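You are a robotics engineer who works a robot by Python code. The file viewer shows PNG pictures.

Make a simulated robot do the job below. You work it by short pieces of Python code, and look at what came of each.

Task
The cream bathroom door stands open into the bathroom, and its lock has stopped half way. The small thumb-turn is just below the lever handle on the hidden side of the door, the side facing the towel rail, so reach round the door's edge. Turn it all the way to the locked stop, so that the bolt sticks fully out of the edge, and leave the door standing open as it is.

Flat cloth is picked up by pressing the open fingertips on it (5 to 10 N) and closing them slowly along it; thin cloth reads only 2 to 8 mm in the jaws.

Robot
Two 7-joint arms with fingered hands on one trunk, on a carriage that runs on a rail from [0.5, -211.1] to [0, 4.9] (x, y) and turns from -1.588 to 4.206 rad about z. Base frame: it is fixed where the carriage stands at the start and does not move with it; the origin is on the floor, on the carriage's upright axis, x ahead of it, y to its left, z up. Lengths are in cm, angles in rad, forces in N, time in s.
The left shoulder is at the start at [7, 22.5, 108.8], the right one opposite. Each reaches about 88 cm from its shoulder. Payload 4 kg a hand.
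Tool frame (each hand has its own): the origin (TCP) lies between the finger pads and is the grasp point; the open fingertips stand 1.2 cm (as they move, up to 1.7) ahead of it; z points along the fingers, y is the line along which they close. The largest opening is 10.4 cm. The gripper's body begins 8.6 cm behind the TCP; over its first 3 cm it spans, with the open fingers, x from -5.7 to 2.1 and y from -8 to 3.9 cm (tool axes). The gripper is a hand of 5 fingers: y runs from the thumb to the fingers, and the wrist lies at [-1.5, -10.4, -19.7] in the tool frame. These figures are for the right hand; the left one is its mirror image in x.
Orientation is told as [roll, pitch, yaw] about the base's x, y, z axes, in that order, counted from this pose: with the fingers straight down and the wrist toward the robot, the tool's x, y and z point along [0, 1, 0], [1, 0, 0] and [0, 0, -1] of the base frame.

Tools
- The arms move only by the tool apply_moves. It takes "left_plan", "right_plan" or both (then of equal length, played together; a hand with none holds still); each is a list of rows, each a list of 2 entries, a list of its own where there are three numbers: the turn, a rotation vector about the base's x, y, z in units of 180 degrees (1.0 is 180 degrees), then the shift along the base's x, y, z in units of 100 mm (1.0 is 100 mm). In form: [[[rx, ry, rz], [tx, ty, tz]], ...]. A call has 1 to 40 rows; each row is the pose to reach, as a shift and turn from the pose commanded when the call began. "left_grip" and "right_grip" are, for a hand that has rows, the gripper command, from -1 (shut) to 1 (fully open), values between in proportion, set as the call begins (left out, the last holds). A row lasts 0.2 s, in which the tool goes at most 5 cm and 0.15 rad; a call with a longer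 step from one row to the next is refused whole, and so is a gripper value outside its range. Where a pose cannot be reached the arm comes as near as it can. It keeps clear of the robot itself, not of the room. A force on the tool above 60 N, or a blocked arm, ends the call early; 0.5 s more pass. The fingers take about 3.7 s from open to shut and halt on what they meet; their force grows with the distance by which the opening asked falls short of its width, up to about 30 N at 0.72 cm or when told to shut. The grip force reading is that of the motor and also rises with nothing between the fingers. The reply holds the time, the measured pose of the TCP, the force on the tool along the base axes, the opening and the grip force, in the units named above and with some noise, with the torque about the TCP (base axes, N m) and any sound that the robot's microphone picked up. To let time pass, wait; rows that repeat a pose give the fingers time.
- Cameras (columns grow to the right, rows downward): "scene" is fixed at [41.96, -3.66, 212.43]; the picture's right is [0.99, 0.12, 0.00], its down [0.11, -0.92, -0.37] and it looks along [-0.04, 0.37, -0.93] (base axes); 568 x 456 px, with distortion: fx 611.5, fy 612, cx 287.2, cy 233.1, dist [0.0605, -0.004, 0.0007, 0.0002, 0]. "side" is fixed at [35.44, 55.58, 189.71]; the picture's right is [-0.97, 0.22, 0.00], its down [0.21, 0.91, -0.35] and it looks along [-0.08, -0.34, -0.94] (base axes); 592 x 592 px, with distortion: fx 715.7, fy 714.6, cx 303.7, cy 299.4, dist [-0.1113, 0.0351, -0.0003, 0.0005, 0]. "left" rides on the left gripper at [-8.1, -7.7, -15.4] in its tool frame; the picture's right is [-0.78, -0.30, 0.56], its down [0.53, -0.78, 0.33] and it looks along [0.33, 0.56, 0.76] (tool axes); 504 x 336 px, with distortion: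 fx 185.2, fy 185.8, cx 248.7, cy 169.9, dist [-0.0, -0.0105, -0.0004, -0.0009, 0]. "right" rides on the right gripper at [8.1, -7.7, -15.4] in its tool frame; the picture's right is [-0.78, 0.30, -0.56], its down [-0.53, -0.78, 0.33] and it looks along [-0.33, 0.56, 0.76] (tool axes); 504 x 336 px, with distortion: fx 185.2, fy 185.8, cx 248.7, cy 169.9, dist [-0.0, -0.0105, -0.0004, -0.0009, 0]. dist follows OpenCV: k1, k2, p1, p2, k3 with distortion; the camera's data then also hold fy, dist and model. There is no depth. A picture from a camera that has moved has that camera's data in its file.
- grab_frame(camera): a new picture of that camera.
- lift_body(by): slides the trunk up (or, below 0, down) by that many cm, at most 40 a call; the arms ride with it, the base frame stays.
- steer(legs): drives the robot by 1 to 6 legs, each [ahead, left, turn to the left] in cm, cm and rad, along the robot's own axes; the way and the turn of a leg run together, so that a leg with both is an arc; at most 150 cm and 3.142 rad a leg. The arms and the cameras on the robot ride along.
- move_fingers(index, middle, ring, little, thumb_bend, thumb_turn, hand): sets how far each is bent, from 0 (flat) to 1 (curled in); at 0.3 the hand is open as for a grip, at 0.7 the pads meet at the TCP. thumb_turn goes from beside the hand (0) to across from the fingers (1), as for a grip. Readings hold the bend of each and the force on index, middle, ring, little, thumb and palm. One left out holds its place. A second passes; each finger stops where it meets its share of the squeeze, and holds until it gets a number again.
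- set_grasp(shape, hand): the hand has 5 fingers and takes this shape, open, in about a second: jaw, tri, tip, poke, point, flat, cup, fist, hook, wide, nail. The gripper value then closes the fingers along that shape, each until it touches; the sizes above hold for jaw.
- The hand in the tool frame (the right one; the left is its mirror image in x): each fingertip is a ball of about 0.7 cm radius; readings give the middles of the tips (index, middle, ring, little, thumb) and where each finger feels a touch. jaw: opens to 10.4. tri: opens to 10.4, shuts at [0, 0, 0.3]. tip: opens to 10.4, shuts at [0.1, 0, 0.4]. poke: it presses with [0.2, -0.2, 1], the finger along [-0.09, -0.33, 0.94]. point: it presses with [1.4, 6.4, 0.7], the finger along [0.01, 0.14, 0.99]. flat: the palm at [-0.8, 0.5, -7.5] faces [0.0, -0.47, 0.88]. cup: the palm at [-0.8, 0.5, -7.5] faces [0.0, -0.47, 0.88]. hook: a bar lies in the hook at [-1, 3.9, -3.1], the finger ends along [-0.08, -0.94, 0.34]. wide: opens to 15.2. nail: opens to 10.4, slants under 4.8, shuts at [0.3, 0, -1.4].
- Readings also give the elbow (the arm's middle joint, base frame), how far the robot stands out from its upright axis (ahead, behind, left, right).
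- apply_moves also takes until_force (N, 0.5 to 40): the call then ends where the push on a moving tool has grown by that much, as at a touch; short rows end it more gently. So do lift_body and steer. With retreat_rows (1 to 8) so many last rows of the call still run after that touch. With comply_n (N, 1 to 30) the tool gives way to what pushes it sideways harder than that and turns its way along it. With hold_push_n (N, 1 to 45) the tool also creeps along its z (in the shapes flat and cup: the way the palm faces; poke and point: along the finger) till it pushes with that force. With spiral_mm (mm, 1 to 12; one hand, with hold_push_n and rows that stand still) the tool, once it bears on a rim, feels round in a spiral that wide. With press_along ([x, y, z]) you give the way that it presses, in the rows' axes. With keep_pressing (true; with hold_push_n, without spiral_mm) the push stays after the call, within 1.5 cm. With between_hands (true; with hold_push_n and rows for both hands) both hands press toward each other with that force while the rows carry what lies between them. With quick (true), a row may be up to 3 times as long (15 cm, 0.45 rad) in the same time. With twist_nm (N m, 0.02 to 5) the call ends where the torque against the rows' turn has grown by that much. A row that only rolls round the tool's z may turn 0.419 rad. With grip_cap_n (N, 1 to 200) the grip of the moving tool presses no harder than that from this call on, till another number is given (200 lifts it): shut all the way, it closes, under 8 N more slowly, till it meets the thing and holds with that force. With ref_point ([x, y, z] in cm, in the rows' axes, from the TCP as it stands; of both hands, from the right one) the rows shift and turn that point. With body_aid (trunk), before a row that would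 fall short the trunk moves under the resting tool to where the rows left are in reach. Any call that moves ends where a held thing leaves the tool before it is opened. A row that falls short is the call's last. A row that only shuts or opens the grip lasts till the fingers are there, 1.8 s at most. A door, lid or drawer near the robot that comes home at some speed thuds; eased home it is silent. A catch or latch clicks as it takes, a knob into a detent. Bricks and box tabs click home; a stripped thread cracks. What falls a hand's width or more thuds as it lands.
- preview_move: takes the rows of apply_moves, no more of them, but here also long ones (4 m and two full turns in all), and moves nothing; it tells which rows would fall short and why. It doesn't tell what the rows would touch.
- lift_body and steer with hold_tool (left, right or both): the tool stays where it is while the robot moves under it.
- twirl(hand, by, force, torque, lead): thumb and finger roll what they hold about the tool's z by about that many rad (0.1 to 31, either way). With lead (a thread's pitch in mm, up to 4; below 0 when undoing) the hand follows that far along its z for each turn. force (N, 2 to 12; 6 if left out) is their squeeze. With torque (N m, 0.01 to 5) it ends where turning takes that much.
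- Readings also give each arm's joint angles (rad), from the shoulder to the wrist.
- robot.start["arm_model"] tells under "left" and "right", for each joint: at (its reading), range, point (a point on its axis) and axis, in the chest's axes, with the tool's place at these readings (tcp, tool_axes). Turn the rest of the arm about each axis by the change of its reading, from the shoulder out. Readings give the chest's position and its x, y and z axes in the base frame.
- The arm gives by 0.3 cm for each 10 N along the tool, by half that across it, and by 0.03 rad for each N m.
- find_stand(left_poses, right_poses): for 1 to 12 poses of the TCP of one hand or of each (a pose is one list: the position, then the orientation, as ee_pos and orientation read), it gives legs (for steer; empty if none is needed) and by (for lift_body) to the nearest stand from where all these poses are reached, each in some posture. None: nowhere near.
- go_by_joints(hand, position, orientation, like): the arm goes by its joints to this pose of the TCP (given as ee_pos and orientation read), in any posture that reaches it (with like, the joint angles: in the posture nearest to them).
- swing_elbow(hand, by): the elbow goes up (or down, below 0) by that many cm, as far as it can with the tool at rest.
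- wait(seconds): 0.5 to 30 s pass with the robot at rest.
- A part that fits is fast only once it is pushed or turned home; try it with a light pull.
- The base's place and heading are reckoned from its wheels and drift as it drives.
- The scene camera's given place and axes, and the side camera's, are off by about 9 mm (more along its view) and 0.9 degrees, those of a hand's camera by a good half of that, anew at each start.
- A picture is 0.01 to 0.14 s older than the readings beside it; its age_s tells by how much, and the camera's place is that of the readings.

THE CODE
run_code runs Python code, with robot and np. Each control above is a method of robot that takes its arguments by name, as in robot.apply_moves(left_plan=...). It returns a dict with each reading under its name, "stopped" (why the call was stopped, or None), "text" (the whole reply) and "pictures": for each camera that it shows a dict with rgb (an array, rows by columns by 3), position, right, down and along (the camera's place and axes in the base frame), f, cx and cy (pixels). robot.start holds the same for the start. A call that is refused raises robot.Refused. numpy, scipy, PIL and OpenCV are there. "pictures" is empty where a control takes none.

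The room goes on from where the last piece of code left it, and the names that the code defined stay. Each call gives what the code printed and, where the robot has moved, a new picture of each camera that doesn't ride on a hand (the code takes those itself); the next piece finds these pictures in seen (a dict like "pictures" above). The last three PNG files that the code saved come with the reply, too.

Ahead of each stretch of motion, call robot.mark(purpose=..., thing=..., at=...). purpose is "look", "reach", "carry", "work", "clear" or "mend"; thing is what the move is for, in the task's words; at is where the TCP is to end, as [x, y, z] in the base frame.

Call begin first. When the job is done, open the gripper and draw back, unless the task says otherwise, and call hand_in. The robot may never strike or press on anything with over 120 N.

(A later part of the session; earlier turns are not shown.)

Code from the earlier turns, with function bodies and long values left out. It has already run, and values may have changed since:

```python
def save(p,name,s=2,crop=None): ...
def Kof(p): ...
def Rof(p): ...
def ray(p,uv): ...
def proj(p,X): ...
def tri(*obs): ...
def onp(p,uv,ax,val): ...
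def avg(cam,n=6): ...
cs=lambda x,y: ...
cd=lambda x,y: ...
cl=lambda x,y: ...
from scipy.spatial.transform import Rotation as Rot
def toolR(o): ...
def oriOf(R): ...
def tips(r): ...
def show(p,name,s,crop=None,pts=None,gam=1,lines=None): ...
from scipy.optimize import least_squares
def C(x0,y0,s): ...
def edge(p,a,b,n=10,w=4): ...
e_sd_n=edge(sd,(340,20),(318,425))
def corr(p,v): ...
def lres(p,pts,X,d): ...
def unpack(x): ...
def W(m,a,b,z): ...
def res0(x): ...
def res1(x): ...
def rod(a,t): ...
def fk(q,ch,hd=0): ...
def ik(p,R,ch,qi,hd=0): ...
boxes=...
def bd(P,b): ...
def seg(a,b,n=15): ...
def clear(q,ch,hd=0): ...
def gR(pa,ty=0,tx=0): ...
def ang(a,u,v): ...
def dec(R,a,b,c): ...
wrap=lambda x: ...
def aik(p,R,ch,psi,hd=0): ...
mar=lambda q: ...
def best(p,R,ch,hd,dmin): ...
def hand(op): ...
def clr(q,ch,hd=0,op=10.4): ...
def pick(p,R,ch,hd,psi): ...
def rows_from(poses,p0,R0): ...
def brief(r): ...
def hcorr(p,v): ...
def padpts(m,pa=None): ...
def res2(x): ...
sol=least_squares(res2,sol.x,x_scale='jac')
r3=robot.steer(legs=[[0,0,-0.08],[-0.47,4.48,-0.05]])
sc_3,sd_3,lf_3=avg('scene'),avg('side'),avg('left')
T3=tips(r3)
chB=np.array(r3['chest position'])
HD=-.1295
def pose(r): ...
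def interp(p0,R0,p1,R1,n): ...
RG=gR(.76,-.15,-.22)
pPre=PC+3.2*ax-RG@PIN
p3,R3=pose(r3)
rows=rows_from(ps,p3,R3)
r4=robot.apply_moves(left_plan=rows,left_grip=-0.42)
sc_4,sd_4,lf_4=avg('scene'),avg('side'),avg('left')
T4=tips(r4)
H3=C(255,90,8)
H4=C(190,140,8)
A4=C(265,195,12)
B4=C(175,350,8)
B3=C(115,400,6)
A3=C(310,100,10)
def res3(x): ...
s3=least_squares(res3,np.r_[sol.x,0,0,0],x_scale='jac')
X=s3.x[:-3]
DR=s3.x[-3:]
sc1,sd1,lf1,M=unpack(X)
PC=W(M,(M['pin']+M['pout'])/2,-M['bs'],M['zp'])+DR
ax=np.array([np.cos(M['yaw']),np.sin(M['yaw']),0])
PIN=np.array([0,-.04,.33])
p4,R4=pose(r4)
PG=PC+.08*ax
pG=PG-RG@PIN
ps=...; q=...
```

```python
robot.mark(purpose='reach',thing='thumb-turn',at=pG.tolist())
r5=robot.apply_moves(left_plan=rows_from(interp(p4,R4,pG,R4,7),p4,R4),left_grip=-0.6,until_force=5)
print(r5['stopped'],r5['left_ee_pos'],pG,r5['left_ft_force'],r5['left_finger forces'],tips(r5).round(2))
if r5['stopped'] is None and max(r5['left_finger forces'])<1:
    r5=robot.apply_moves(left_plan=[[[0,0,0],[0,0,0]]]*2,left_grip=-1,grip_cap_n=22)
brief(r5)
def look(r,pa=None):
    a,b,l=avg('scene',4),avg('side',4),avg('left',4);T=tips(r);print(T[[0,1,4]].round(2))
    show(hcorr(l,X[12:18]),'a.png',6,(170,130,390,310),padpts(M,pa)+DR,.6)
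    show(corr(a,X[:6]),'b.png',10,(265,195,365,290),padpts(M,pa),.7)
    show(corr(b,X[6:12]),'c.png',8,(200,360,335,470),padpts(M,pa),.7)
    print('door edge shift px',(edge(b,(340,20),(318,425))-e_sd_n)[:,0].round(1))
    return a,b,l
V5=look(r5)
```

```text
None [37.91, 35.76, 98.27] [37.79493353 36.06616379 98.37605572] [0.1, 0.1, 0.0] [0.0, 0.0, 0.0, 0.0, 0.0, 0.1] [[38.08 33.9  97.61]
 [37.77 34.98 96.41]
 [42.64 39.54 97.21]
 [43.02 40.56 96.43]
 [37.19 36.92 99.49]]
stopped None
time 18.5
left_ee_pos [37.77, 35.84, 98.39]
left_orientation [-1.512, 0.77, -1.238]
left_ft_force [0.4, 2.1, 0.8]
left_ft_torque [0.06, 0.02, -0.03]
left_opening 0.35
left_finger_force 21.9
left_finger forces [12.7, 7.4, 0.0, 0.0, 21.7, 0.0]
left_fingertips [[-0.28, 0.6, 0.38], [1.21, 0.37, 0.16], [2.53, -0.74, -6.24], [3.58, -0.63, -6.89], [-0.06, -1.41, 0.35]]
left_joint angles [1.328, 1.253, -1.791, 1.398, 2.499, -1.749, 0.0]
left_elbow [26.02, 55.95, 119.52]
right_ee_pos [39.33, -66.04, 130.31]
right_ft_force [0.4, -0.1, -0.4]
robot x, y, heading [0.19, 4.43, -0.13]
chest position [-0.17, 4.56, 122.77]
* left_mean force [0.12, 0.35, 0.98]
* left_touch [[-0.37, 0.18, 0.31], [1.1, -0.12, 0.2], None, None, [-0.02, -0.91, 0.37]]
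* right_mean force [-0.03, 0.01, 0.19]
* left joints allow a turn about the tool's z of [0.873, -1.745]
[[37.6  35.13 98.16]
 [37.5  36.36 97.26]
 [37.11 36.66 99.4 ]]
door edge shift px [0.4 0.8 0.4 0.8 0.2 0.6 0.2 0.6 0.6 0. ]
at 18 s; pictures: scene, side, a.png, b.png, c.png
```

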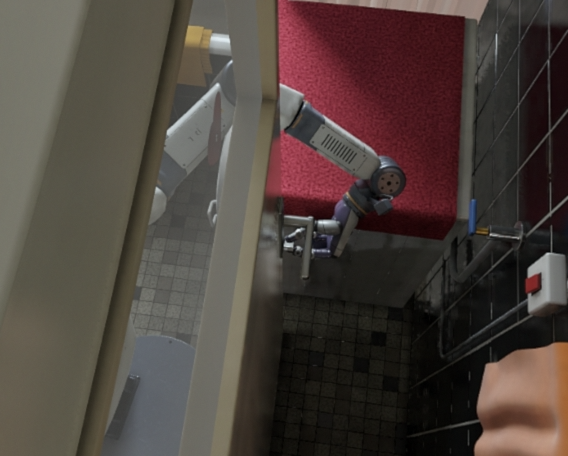

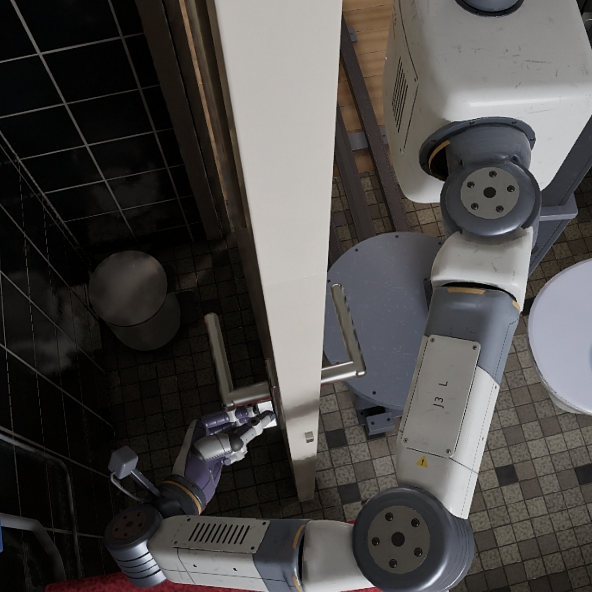

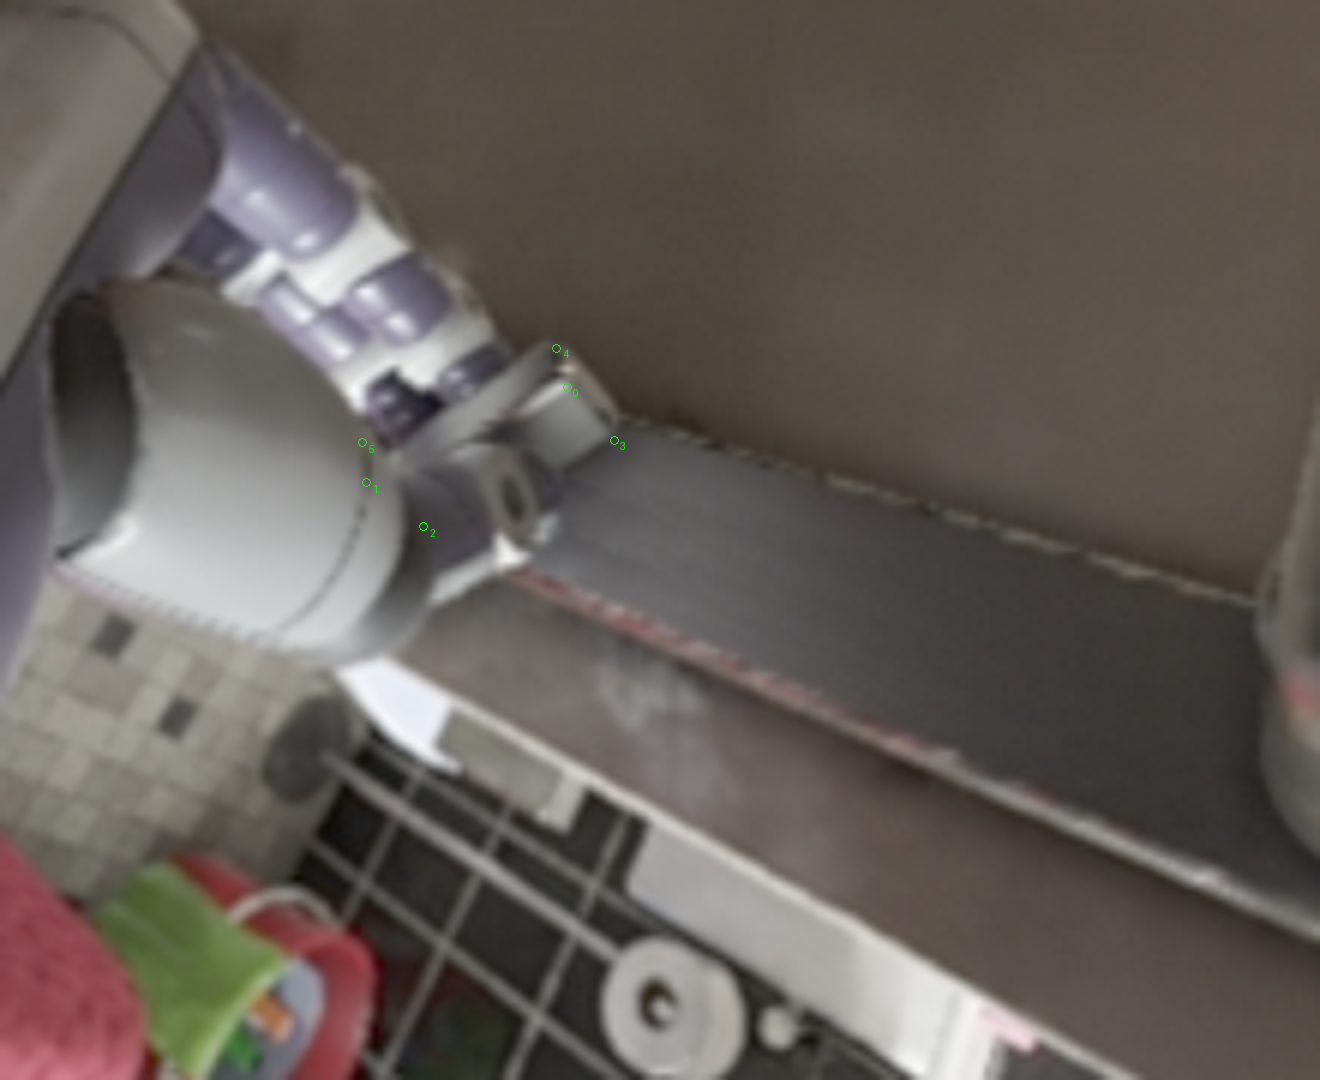

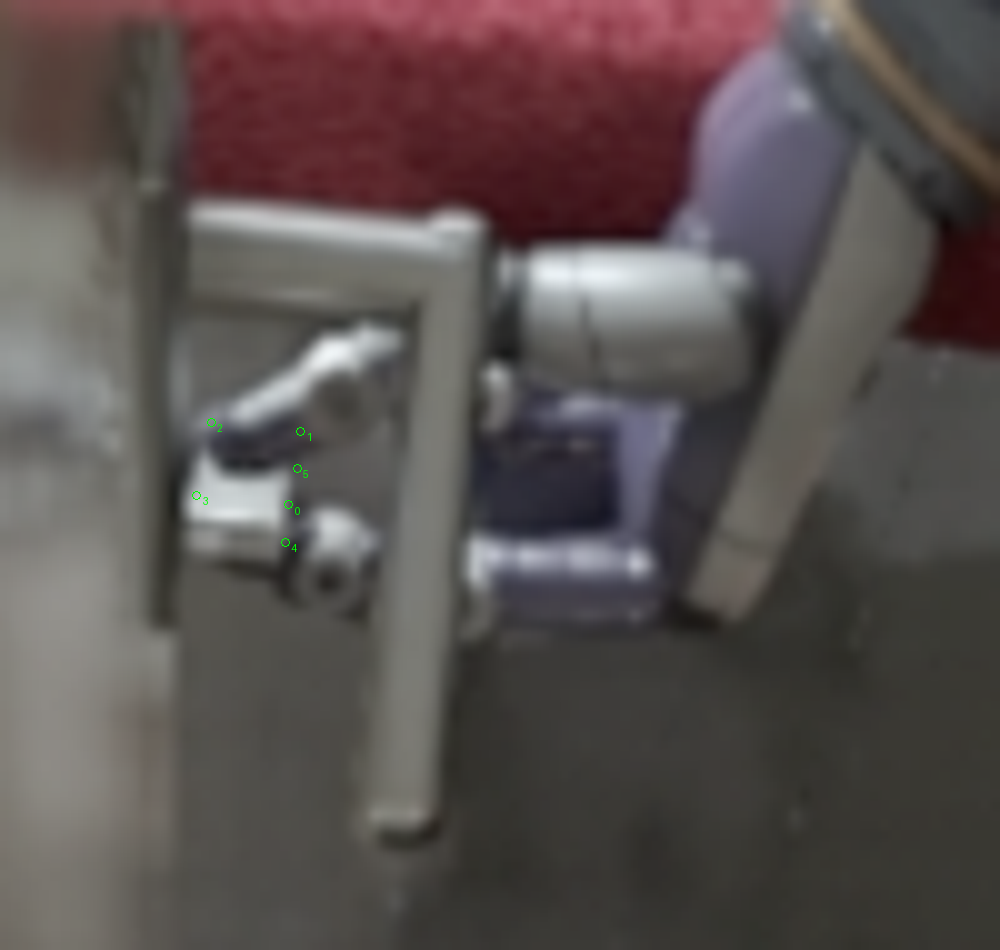

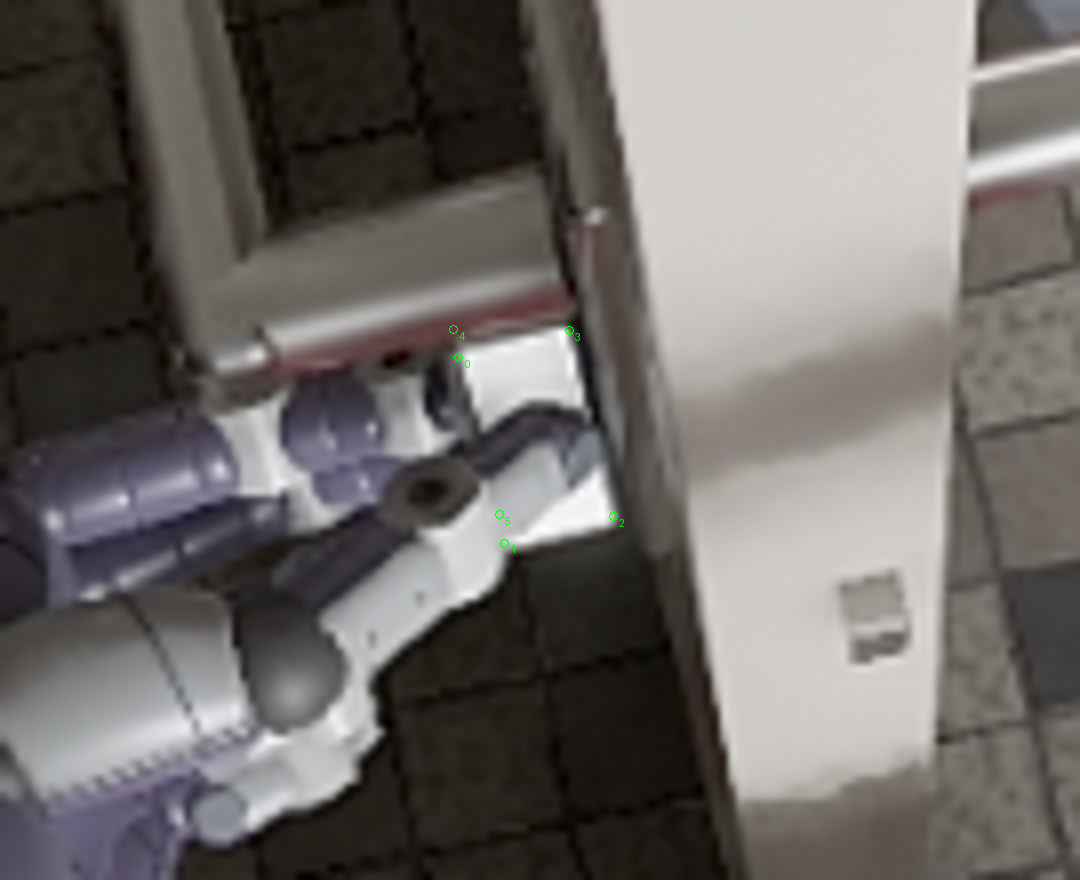

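```python
p5,R5=pose(r5)
tc=np.array([t for t in r5['left_touch'] if t is not None])@R5.T+p5;print(tc.round(2))
CEN=np.array([37.4,36.02,98.48])
angs=[.03,.09,.17,.25,.33,.41,.49,.56,.62,.67,.71,.75,.79,.82,.85]
robot.mark(purpose='work',thing='thumb-turn, to the locked stop',at=p5.tolist())
r6=robot.apply_moves(left_plan=[[list(ax*a/np.pi),[0,0,0]] for a in angs],ref_point=(CEN-p5).tolist(),twist_nm=0.35)
brief(r6);p6,R6=pose(r6);print('turned',Rot.from_matrix(R6@R5.T).as_rotvec())
print(clr(np.array(r6['left_joint angles']),np.array(r6['chest position']),HD,.8))
V6=look(r6,np.pi/2)
```

```text
[[37.58 35.38 98.52]
 [37.36 36.61 97.68]
 [37.21 36.34 99.02]]
stopped None
time 22.2
left_ee_pos [37.82, 35.96, 98.3]
left_orientation [0.143, 1.34, 0.32]
left_ft_force [0.6, -2.0, -0.2]
left_ft_torque [-0.09, 0.02, -0.02]
left_opening 0.27
left_finger_force 22.0
left_finger forces [9.9, 11.6, 0.0, 0.0, 21.7, 0.0]
left_fingertips [[-0.47, 0.61, 0.51], [1.11, 0.54, 0.41], [2.51, -0.45, -6.5], [3.78, -0.57, -6.95], [0.21, -1.28, 0.22]]
left_joint angles [1.562, 1.213, -1.857, 1.655, 1.993, -1.813, 0.757]
left_elbow [27.48, 55.33, 121.96]
right_ee_pos [39.26, -66.14, 130.27]
right_ft_force [0.1, -0.1, -0.5]
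robot x, y, heading [0.19, 4.44, -0.13]
chest position [0.05, 4.36, 122.91]
* left_touch [[-0.58, 0.1, 0.27], [1.08, 0.17, 0.31], None, None, [0.23, -0.88, 0.4]]
* left joints allow a turn about the tool's z of [1.745, -1.222]
* heard click
turned [0.84458559 0.01995563 0.00103578]
{'door': 1.2, 'lev': 4.0, 'wm': 10.9, 'valve': 11.2, 'switch': 16.4, 'pad': -0.8, 'arm-door': 4.9}
[[37.55 35.46 97.58]
 [37.34 37.02 97.72]
 [37.29 36.04 99.5 ]]
door edge shift px [0.4 0.8 0.2 0.8 0.2 0.6 0.2 0.6 0.8 0. ]
at 22 s; pictures: scene, side, a.png, b.png, c.png
```

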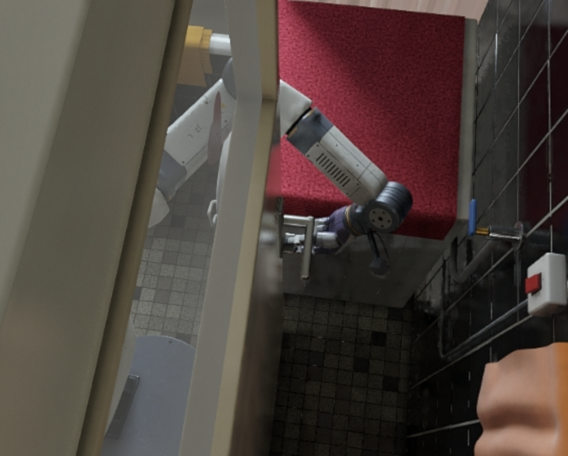

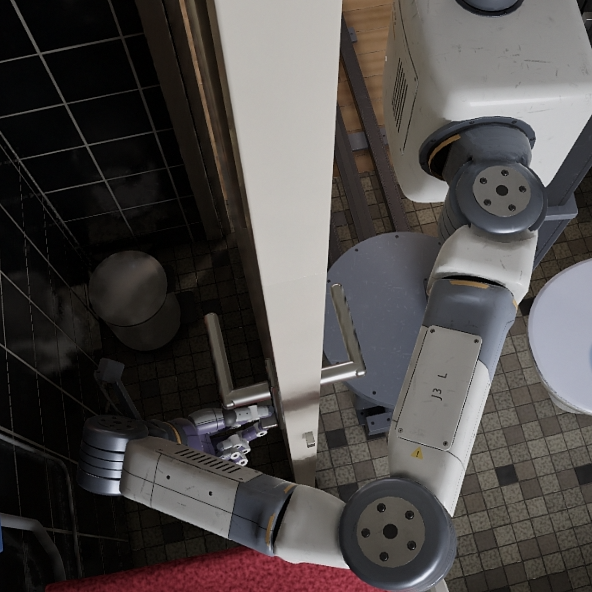

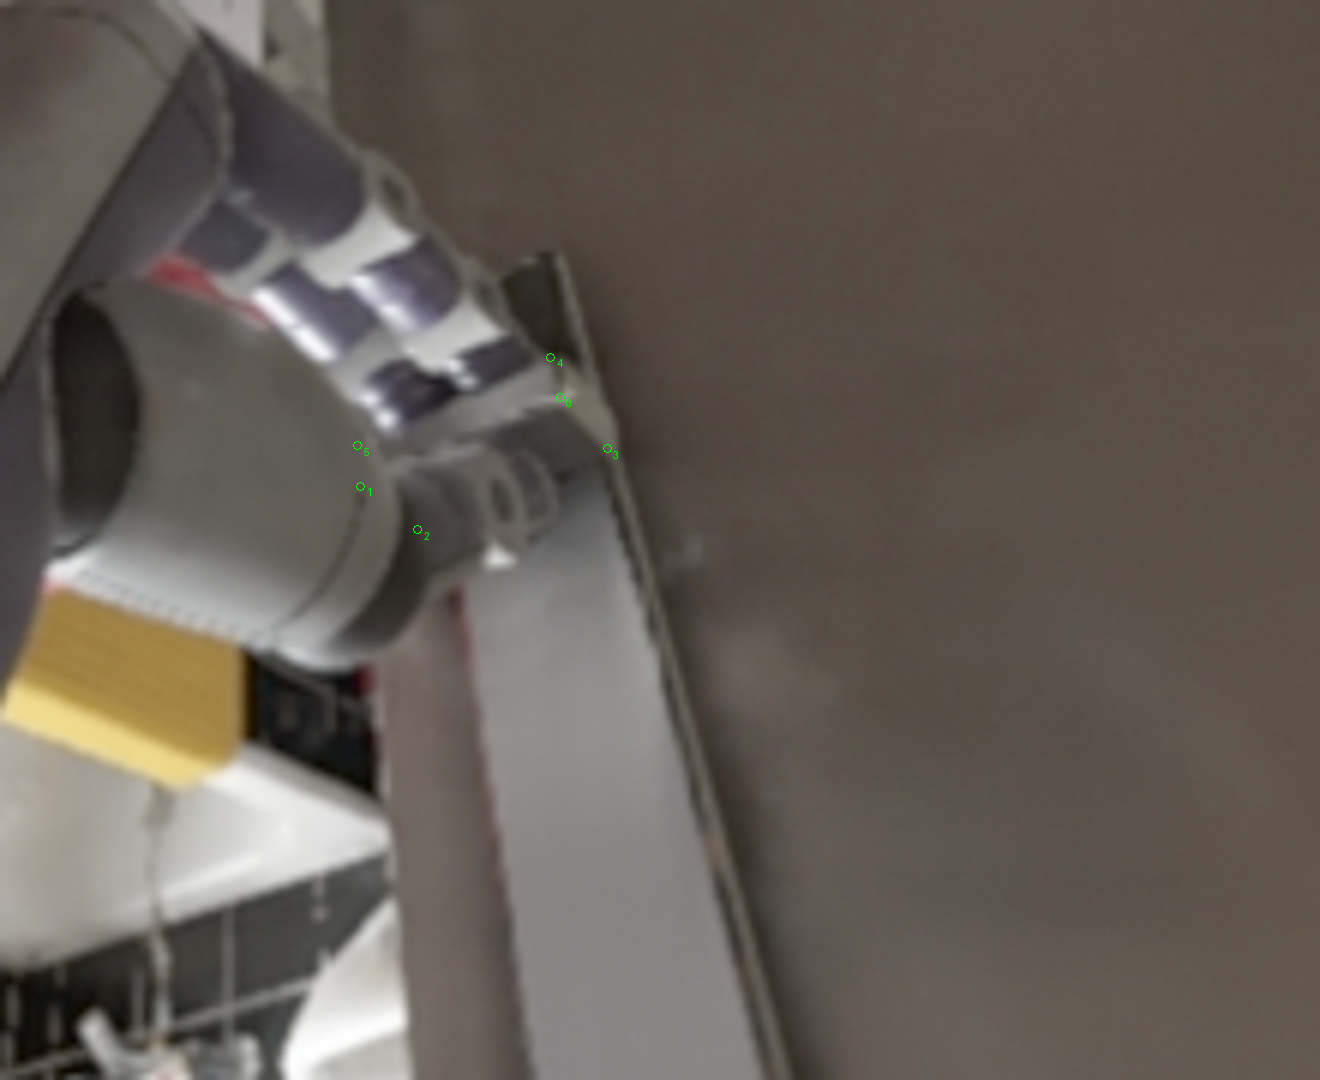

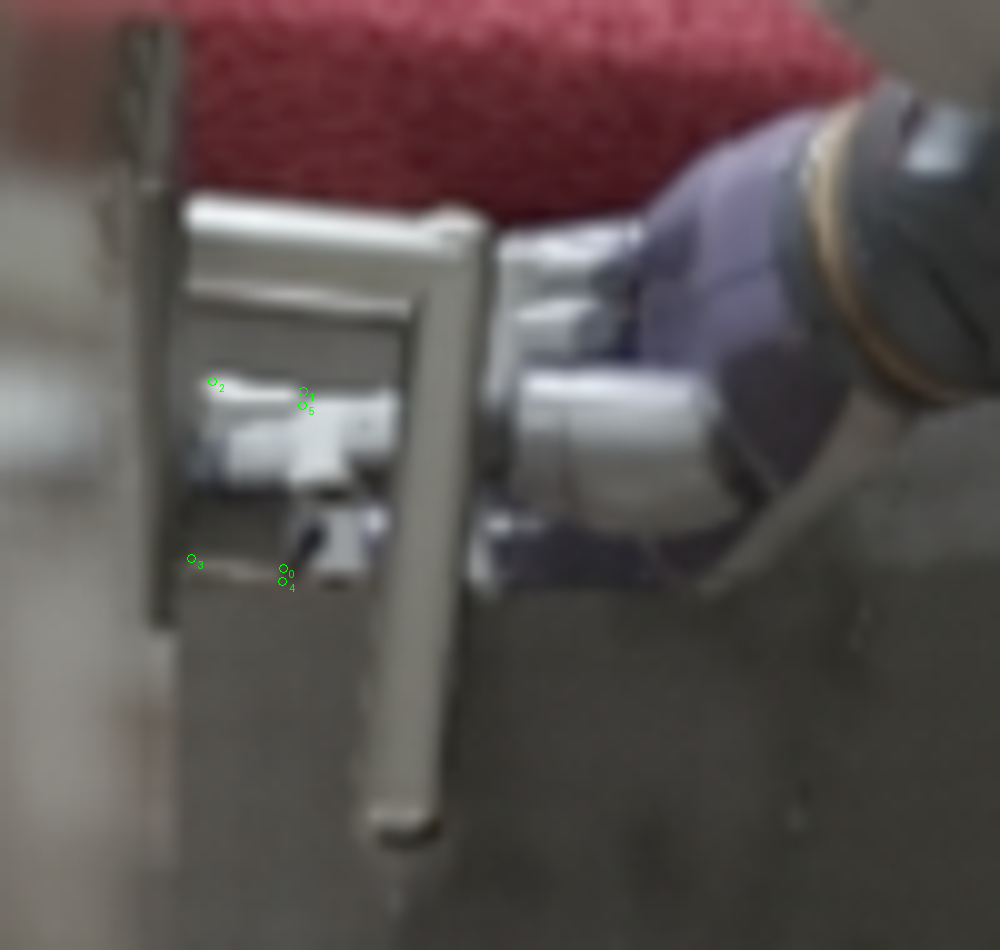

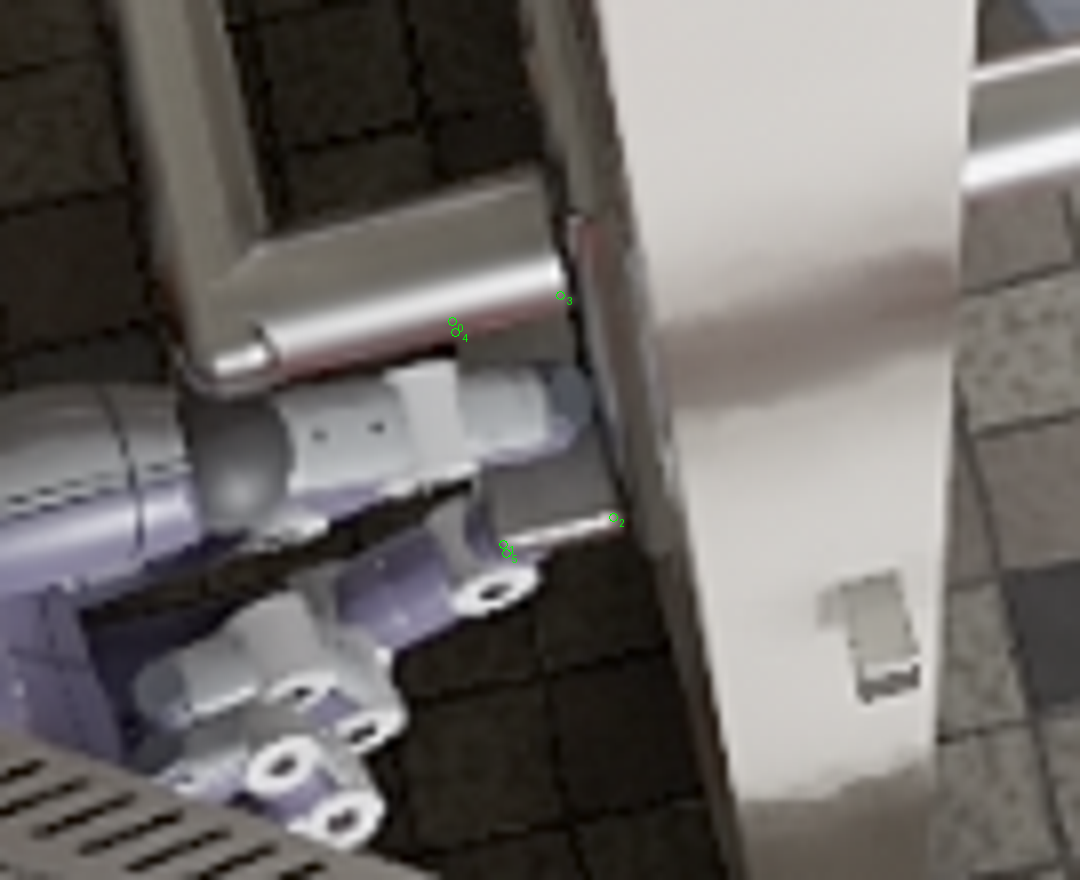

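```python
robot.mark(purpose='work',thing='thumb-turn, home against the locked stop',at=p6.tolist())
r7=robot.apply_moves(left_plan=[[list(ax*a/np.pi),[0,0,0]] for a in(.03,.06,.09,.12,.15,.18)],ref_point=(CEN+[0,0,.05]-p6).tolist(),twist_nm=0.2)
brief(r7);p7,R7=pose(r7);print('turned',Rot.from_matrix(R7@R6.T).as_rotvec())
V7=look(r7,np.pi/2)
im=np.hstack([v['rgb'][422:458,296:324] for v in(sd_4,V5[1],V6[1],V7[1])]);save({'rgb':im},'b.png',12)
```

```text
stopped None
time 23.9
left_ee_pos [37.84, 36.07, 98.17]
left_orientation [0.702, 1.237, 0.856]
left_ft_force [-0.8, -4.3, -0.8]
left_ft_torque [-0.1, 0.11, 0.04]
left_opening 0.19
left_finger_force 21.8
left_finger forces [7.8, 14.2, 0.0, 0.1, 21.5, 0.0]
left_fingertips [[-0.93, 0.41, 0.37], [0.95, 0.79, 0.45], [2.51, -0.45, -6.5], [3.78, -0.57, -6.95], [0.38, -1.43, 0.32]]
left_joint angles [1.585, 1.171, -1.874, 1.689, 1.911, -1.871, 0.909]
left_elbow [28.83, 54.35, 122.26]
right_ee_pos [39.22, -66.16, 130.27]
right_ft_force [-0.2, 0.7, -0.7]
robot x, y, heading [0.19, 4.44, -0.13]
chest position [0.02, 4.34, 122.91]
* left_touch [[-0.86, -0.13, 0.09], [1.12, 0.34, 0.25], None, None, [0.37, -0.96, 0.34]]
* left joints allow a turn about the tool's z of [1.92, -1.047]
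turned [ 0.18303142  0.00292009 -0.00261847]
[[37.74 35.23 97.49]
 [37.41 37.12 97.51]
 [37.16 36.04 99.52]]
door edge shift px [2.2 2.2 2.  1.8 1.2 1.6 1.2 1.  1.  0.6]
at 24 s; pictures: scene, side, a.png, c.png, b.png
```

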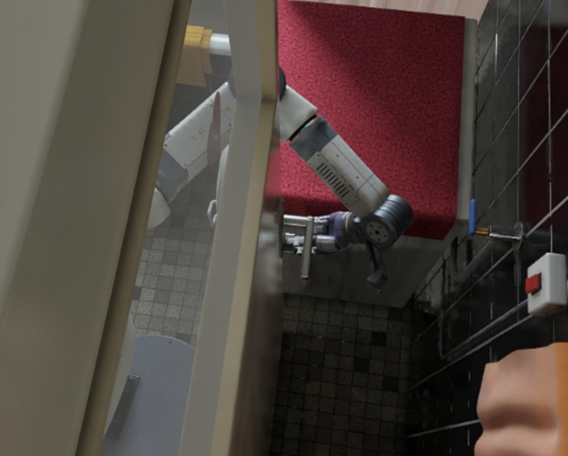

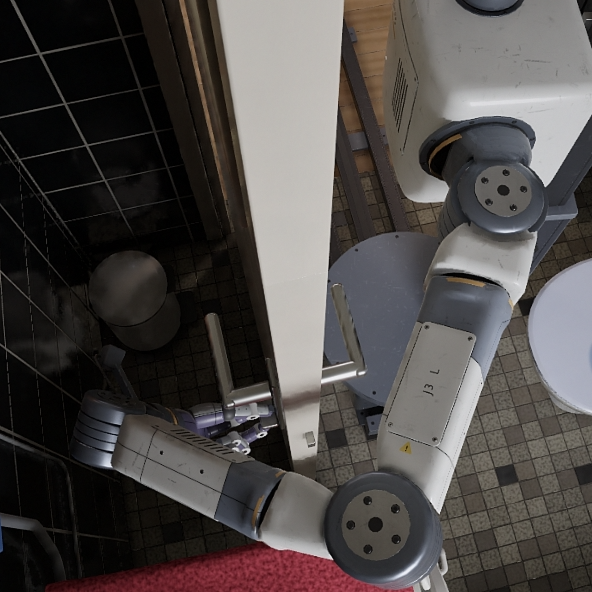

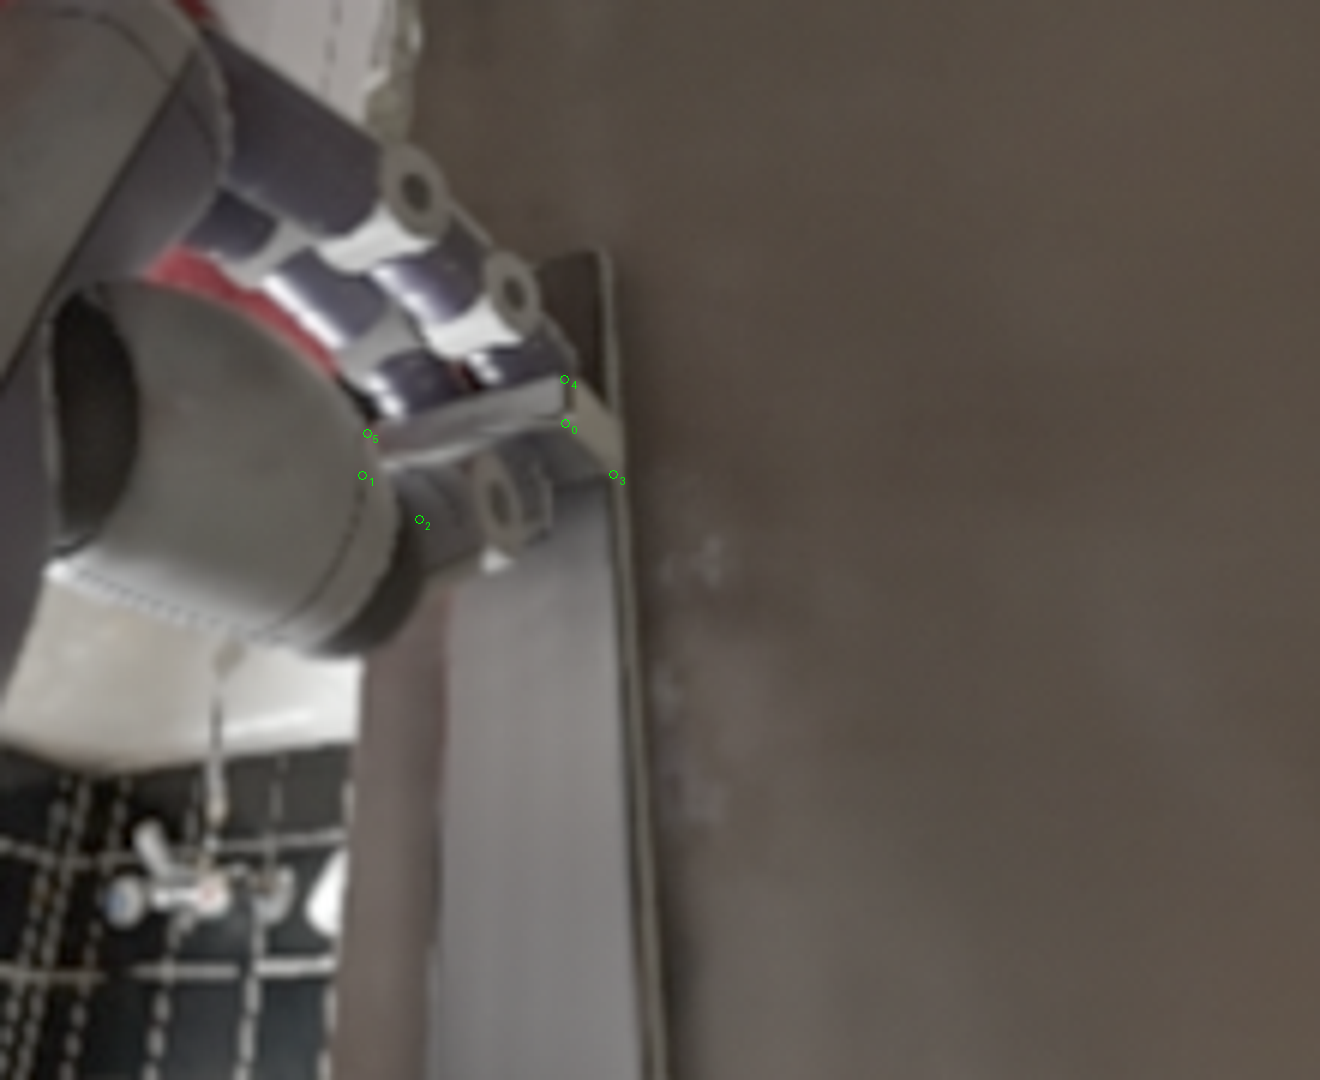

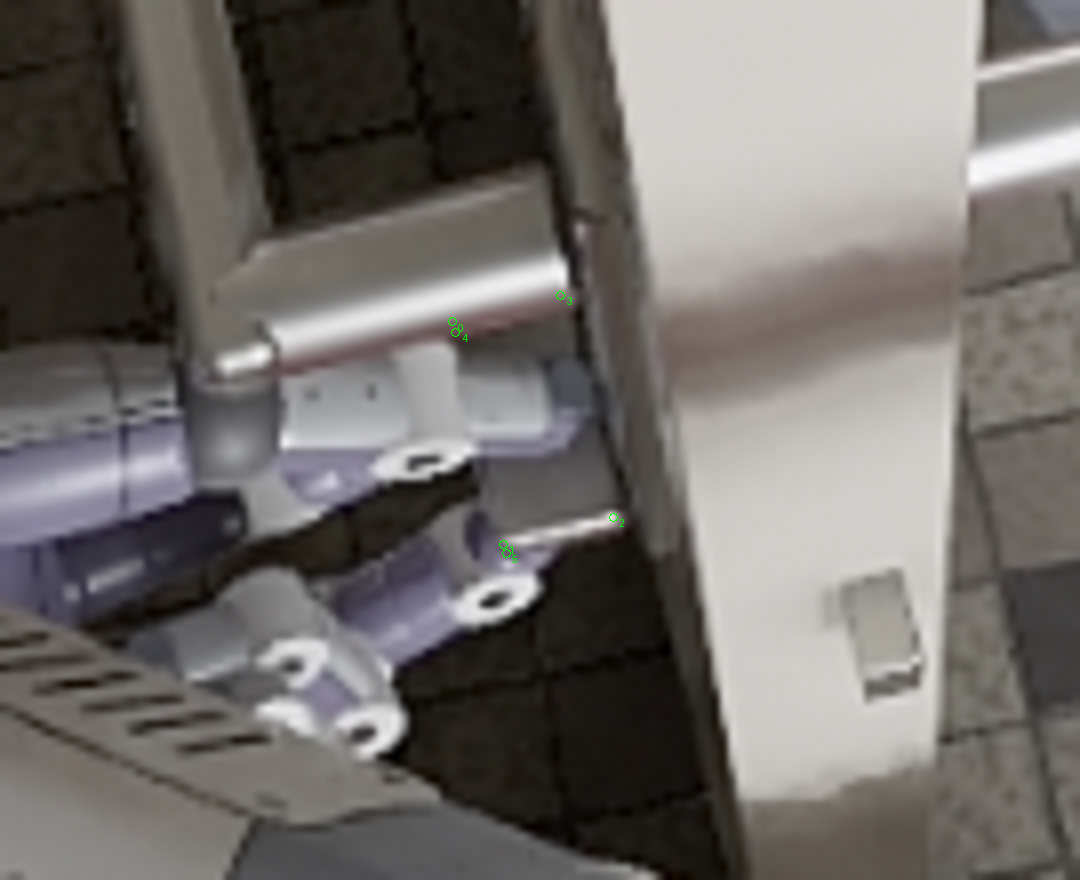

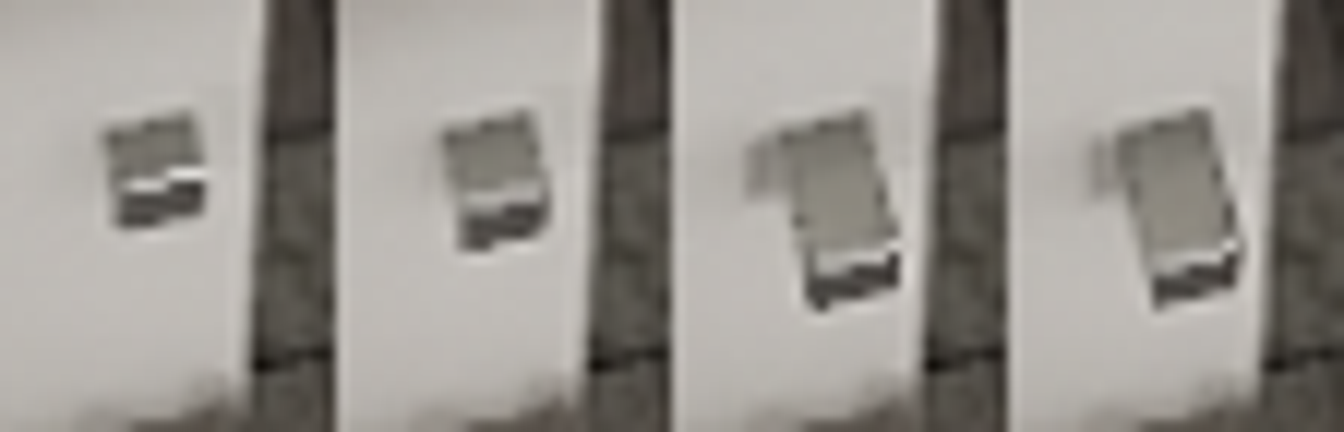

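```python
robot.mark(purpose='clear',thing='thumb-turn',at=[46.0,48.0,105.0])
r8=robot.apply_moves(left_plan=[[[0,0,0],[0,0,0]]],left_grip=-0.55,grip_cap_n=200);brief(r8);print(tips(r8).round(2))
p8,R8=pose(r8);pE=np.array([46.,48.,105.]);RE=gR(.95,-.1,-.55)
rv=Rot.from_matrix(RE@R8.T).as_rotvec();c1=p8+[4.5,2.5,0];c2=p8+[7,8,1];ps=[]
for t in np.linspace(0,1,15)[1:]:
    s=t*t*(3-2*t);ps.append(((1-s)**3*p8+3*s*(1-s)**2*c1+3*s*s*(1-s)*c2+s**3*pE,Rot.from_rotvec(s*rv).as_matrix()@R8))
q=np.array(r8['left_joint angles']);boxes['pad']=([35,34.1,98.05],[38.3,37.9,98.9])
for p,R in ps:
    q,e=ik(p,R,np.array(r8['chest position']),q,HD);print(q.round(2),round(e,2),clr(q,np.array(r8['chest position']),HD,2.3))
rows=rows_from(ps,p8,R8);print(robot.preview_move(left_plan=rows)['text'])
```

```text
stopped None
time 25.7
left_ee_pos [37.85, 36.09, 98.21]
left_orientation [0.701, 1.234, 0.855]
left_ft_force [0.0, 0.1, 0.6]
left_ft_torque [-0.04, -0.01, -0.02]
left_opening 2.49
left_finger_force 0.1
left_finger forces [0.0, 0.0, 0.1, 0.0, 0.1, 0.0]
left_fingertips [[-0.9, 1.86, 0.37], [0.88, 1.98, 0.36], [2.49, -0.84, -5.87], [3.62, -0.95, -6.34], [0.0, -1.99, 0.27]]
left_joint angles [1.585, 1.173, -1.873, 1.691, 1.909, -1.873, 0.911]
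left_elbow [28.83, 54.35, 122.26]
right_ee_pos [39.27, -65.96, 130.34]
right_ft_force [-0.5, -1.1, 0.2]
robot x, y, heading [0.19, 4.44, -0.13]
chest position [0.03, 4.38, 122.85]
* left_mean force [0.14, 0.11, 0.27]
* right_mean force [-0.11, 0.07, 0.01]
* left joints allow a turn about the tool's z of [1.92, -1.047]
[[ 38.06  35.64  96.17]
 [ 37.78  37.39  96.44]
 [ 42.86  38.98 101.02]
 [ 43.09  40.1  101.48]
 [ 37.16  35.56 100.02]]
[ 1.59  1.18 -1.87  1.68  1.91 -1.87  0.89] 0.0 {'door': 1.1, 'lev': 3.9, 'wm': 10.7, 'valve': 11.6, 'switch': 15.2, 'pad': 0.2, 'arm-door': 4.0}
[ 1.58  1.18 -1.86  1.66  1.91 -1.86  0.85] 0.0 {'door': 1.7, 'lev': 4.1, 'wm': 10.4, 'valve': 11.2, 'switch': 15.3, 'pad': 0.2, 'arm-door': 4.4}
[ 1.58  1.2  -1.85  1.63  1.92 -1.84  0.79] 0.0 {'door': 2.4, 'lev': 4.3, 'wm': 10.1, 'valve': 10.7, 'switch': 15.6, 'pad': 0.3, 'arm-door': 5.0}
[ 1.58  1.21 -1.84  1.59  1.93 -1.82  0.71] 0.0 {'door': 3.3, 'lev': 4.8, 'wm': 9.6, 'valve': 10.4, 'switch': 15.7, 'pad': 0.8, 'arm-door': 5.6}
[ 1.58  1.23 -1.82  1.54  1.95 -1.8   0.62] 0.0 {'door': 4.2, 'lev': 5.7, 'wm': 9.1, 'valve': 10.1, 'switch': 15.5, 'pad': 1.9, 'arm-door': 6.0}
[ 1.57  1.24 -1.8   1.48  1.98 -1.79  0.52] 0.0 {'door': 5.2, 'lev': 6.5, 'wm': 8.7, 'valve': 9.9, 'switch': 15.7, 'pad': 3.3, 'arm-door': 6.4}
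[ 1.57  1.26 -1.79  1.41  2.02 -1.78  0.41] 0.0 {'door': 6.3, 'lev': 7.5, 'wm': 8.4, 'valve': 9.9, 'switch': 16.6, 'pad': 5.0, 'arm-door': 6.7}
[ 1.56  1.27 -1.77  1.34  2.06 -1.79  0.3 ] 0.0 {'door': 7.5, 'lev': 8.6, 'wm': 8.5, 'valve': 10.5, 'switch': 17.9, 'pad': 6.7, 'arm-door': 7.0}
[ 1.56  1.28 -1.75  1.27  2.1  -1.8   0.2 ] 0.0 {'door': 8.7, 'lev': 9.6, 'wm': 8.9, 'valve': 11.6, 'switch': 19.5, 'pad': 8.0, 'arm-door': 7.2}
[ 1.56  1.29 -1.73  1.2   2.15 -1.83  0.12] 0.0 {'door': 9.8, 'lev': 10.1, 'wm': 9.6, 'valve': 12.9, 'switch': 21.3, 'pad': 9.3, 'arm-door': 7.3}
[ 1.56  1.29 -1.72  1.14  2.18 -1.85  0.05] 0.0 {'door': 10.8, 'lev': 10.6, 'wm': 10.5, 'valve': 13.6, 'switch': 23.0, 'pad': 10.5, 'arm-door': 7.3}
[ 1.56  1.29 -1.71  1.09  2.21 -1.88  0.  ] 0.0 {'door': 11.5, 'lev': 11.1, 'wm': 11.4, 'valve': 13.7, 'switch': 24.3, 'pad': 11.4, 'arm-door': 7.3}
[ 1.57  1.29 -1.7   1.06  2.23 -1.9  -0.03] 0.0 {'door': 12.0, 'lev': 11.2, 'wm': 12.1, 'valve': 13.9, 'switch': 25.2, 'pad': 12.1, 'arm-door': 7.3}
[ 1.57  1.28 -1.69  1.05  2.24 -1.9  -0.04] 0.0 {'door': 12.1, 'lev': 11.2, 'wm': 12.3, 'valve': 13.9, 'switch': 25.6, 'pad': 12.3, 'arm-door': 7.3}
every row is in reach
left fingertips at the last pose, as now bent (base frame): [[46.7, 46.3, 104.0], [46.5, 47.7, 102.9], [50.0, 52.6, 106.2], [50.3, 53.8, 105.8], [44.6, 48.8, 106.3]]
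at 26 s; pictures: scene, side
```

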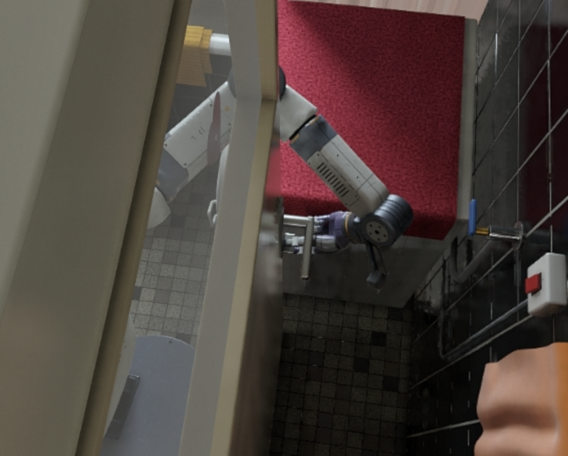

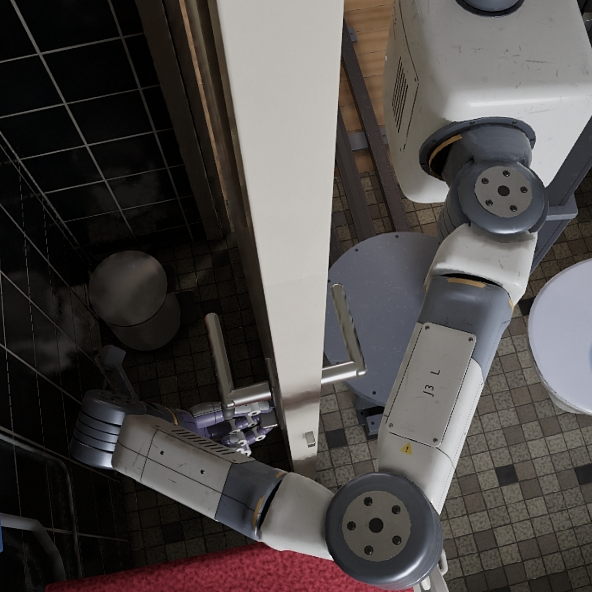

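```python
robot.mark(purpose='clear',thing='thumb-turn',at=pE.tolist())
r9=robot.apply_moves(left_plan=rows[1:],left_grip=1);brief(r9)
a,b,l=avg('scene',4),avg('side',4),avg('left',4)
show(hcorr(l,X[12:18]),'a.png',6,(240,100,450,290),padpts(M,np.pi/2)+DR,.6)
im=np.hstack([v['rgb'][395:458,250:324] for v in(sd_4,V7[1],b)]);save({'rgb':im},'b.png',7)
show(corr(a,X[:6]),'c.png',10,(265,195,345,290),padpts(M,np.pi/2),.7)
print('door edge shift px',(edge(b,(340,20),(318,425))-e_sd_n)[:,0].round(1))
```

```text
stopped None
time 28.7
left_ee_pos [45.91, 47.95, 105.02]
left_orientation [-1.002, 0.811, -0.694]
left_ft_force [0.5, 0.0, -0.6]
left_ft_torque [0.0, -0.01, 0.0]
left_opening 9.82
left_finger_force 0.1
left_finger forces [0.0, 0.0, 0.0, 0.0, 0.0, 0.0]
left_fingertips [[-0.84, 5.8, 0.33], [0.91, 5.83, 0.39], [2.52, -0.74, -5.61], [3.73, -0.81, -6.16], [0.02, -6.02, 0.2]]
left_joint angles [1.527, 1.288, -1.641, 1.056, 2.227, -1.909, -0.023]
left_elbow [25.24, 56.32, 122.22]
right_ee_pos [39.3, -65.97, 130.32]
right_ft_force [-0.6, -0.2, 0.5]
robot x, y, heading [0.19, 4.44, -0.13]
chest position [0.05, 4.37, 122.85]
* left joints allow a turn about the tool's z of [0.524, -1.396]
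door edge shift px [2.2 2.2 2.  1.8 1.2 1.6 1.2 1.  1.  0.6]
at 29 s; pictures: scene, side, a.png, b.png, c.png
```

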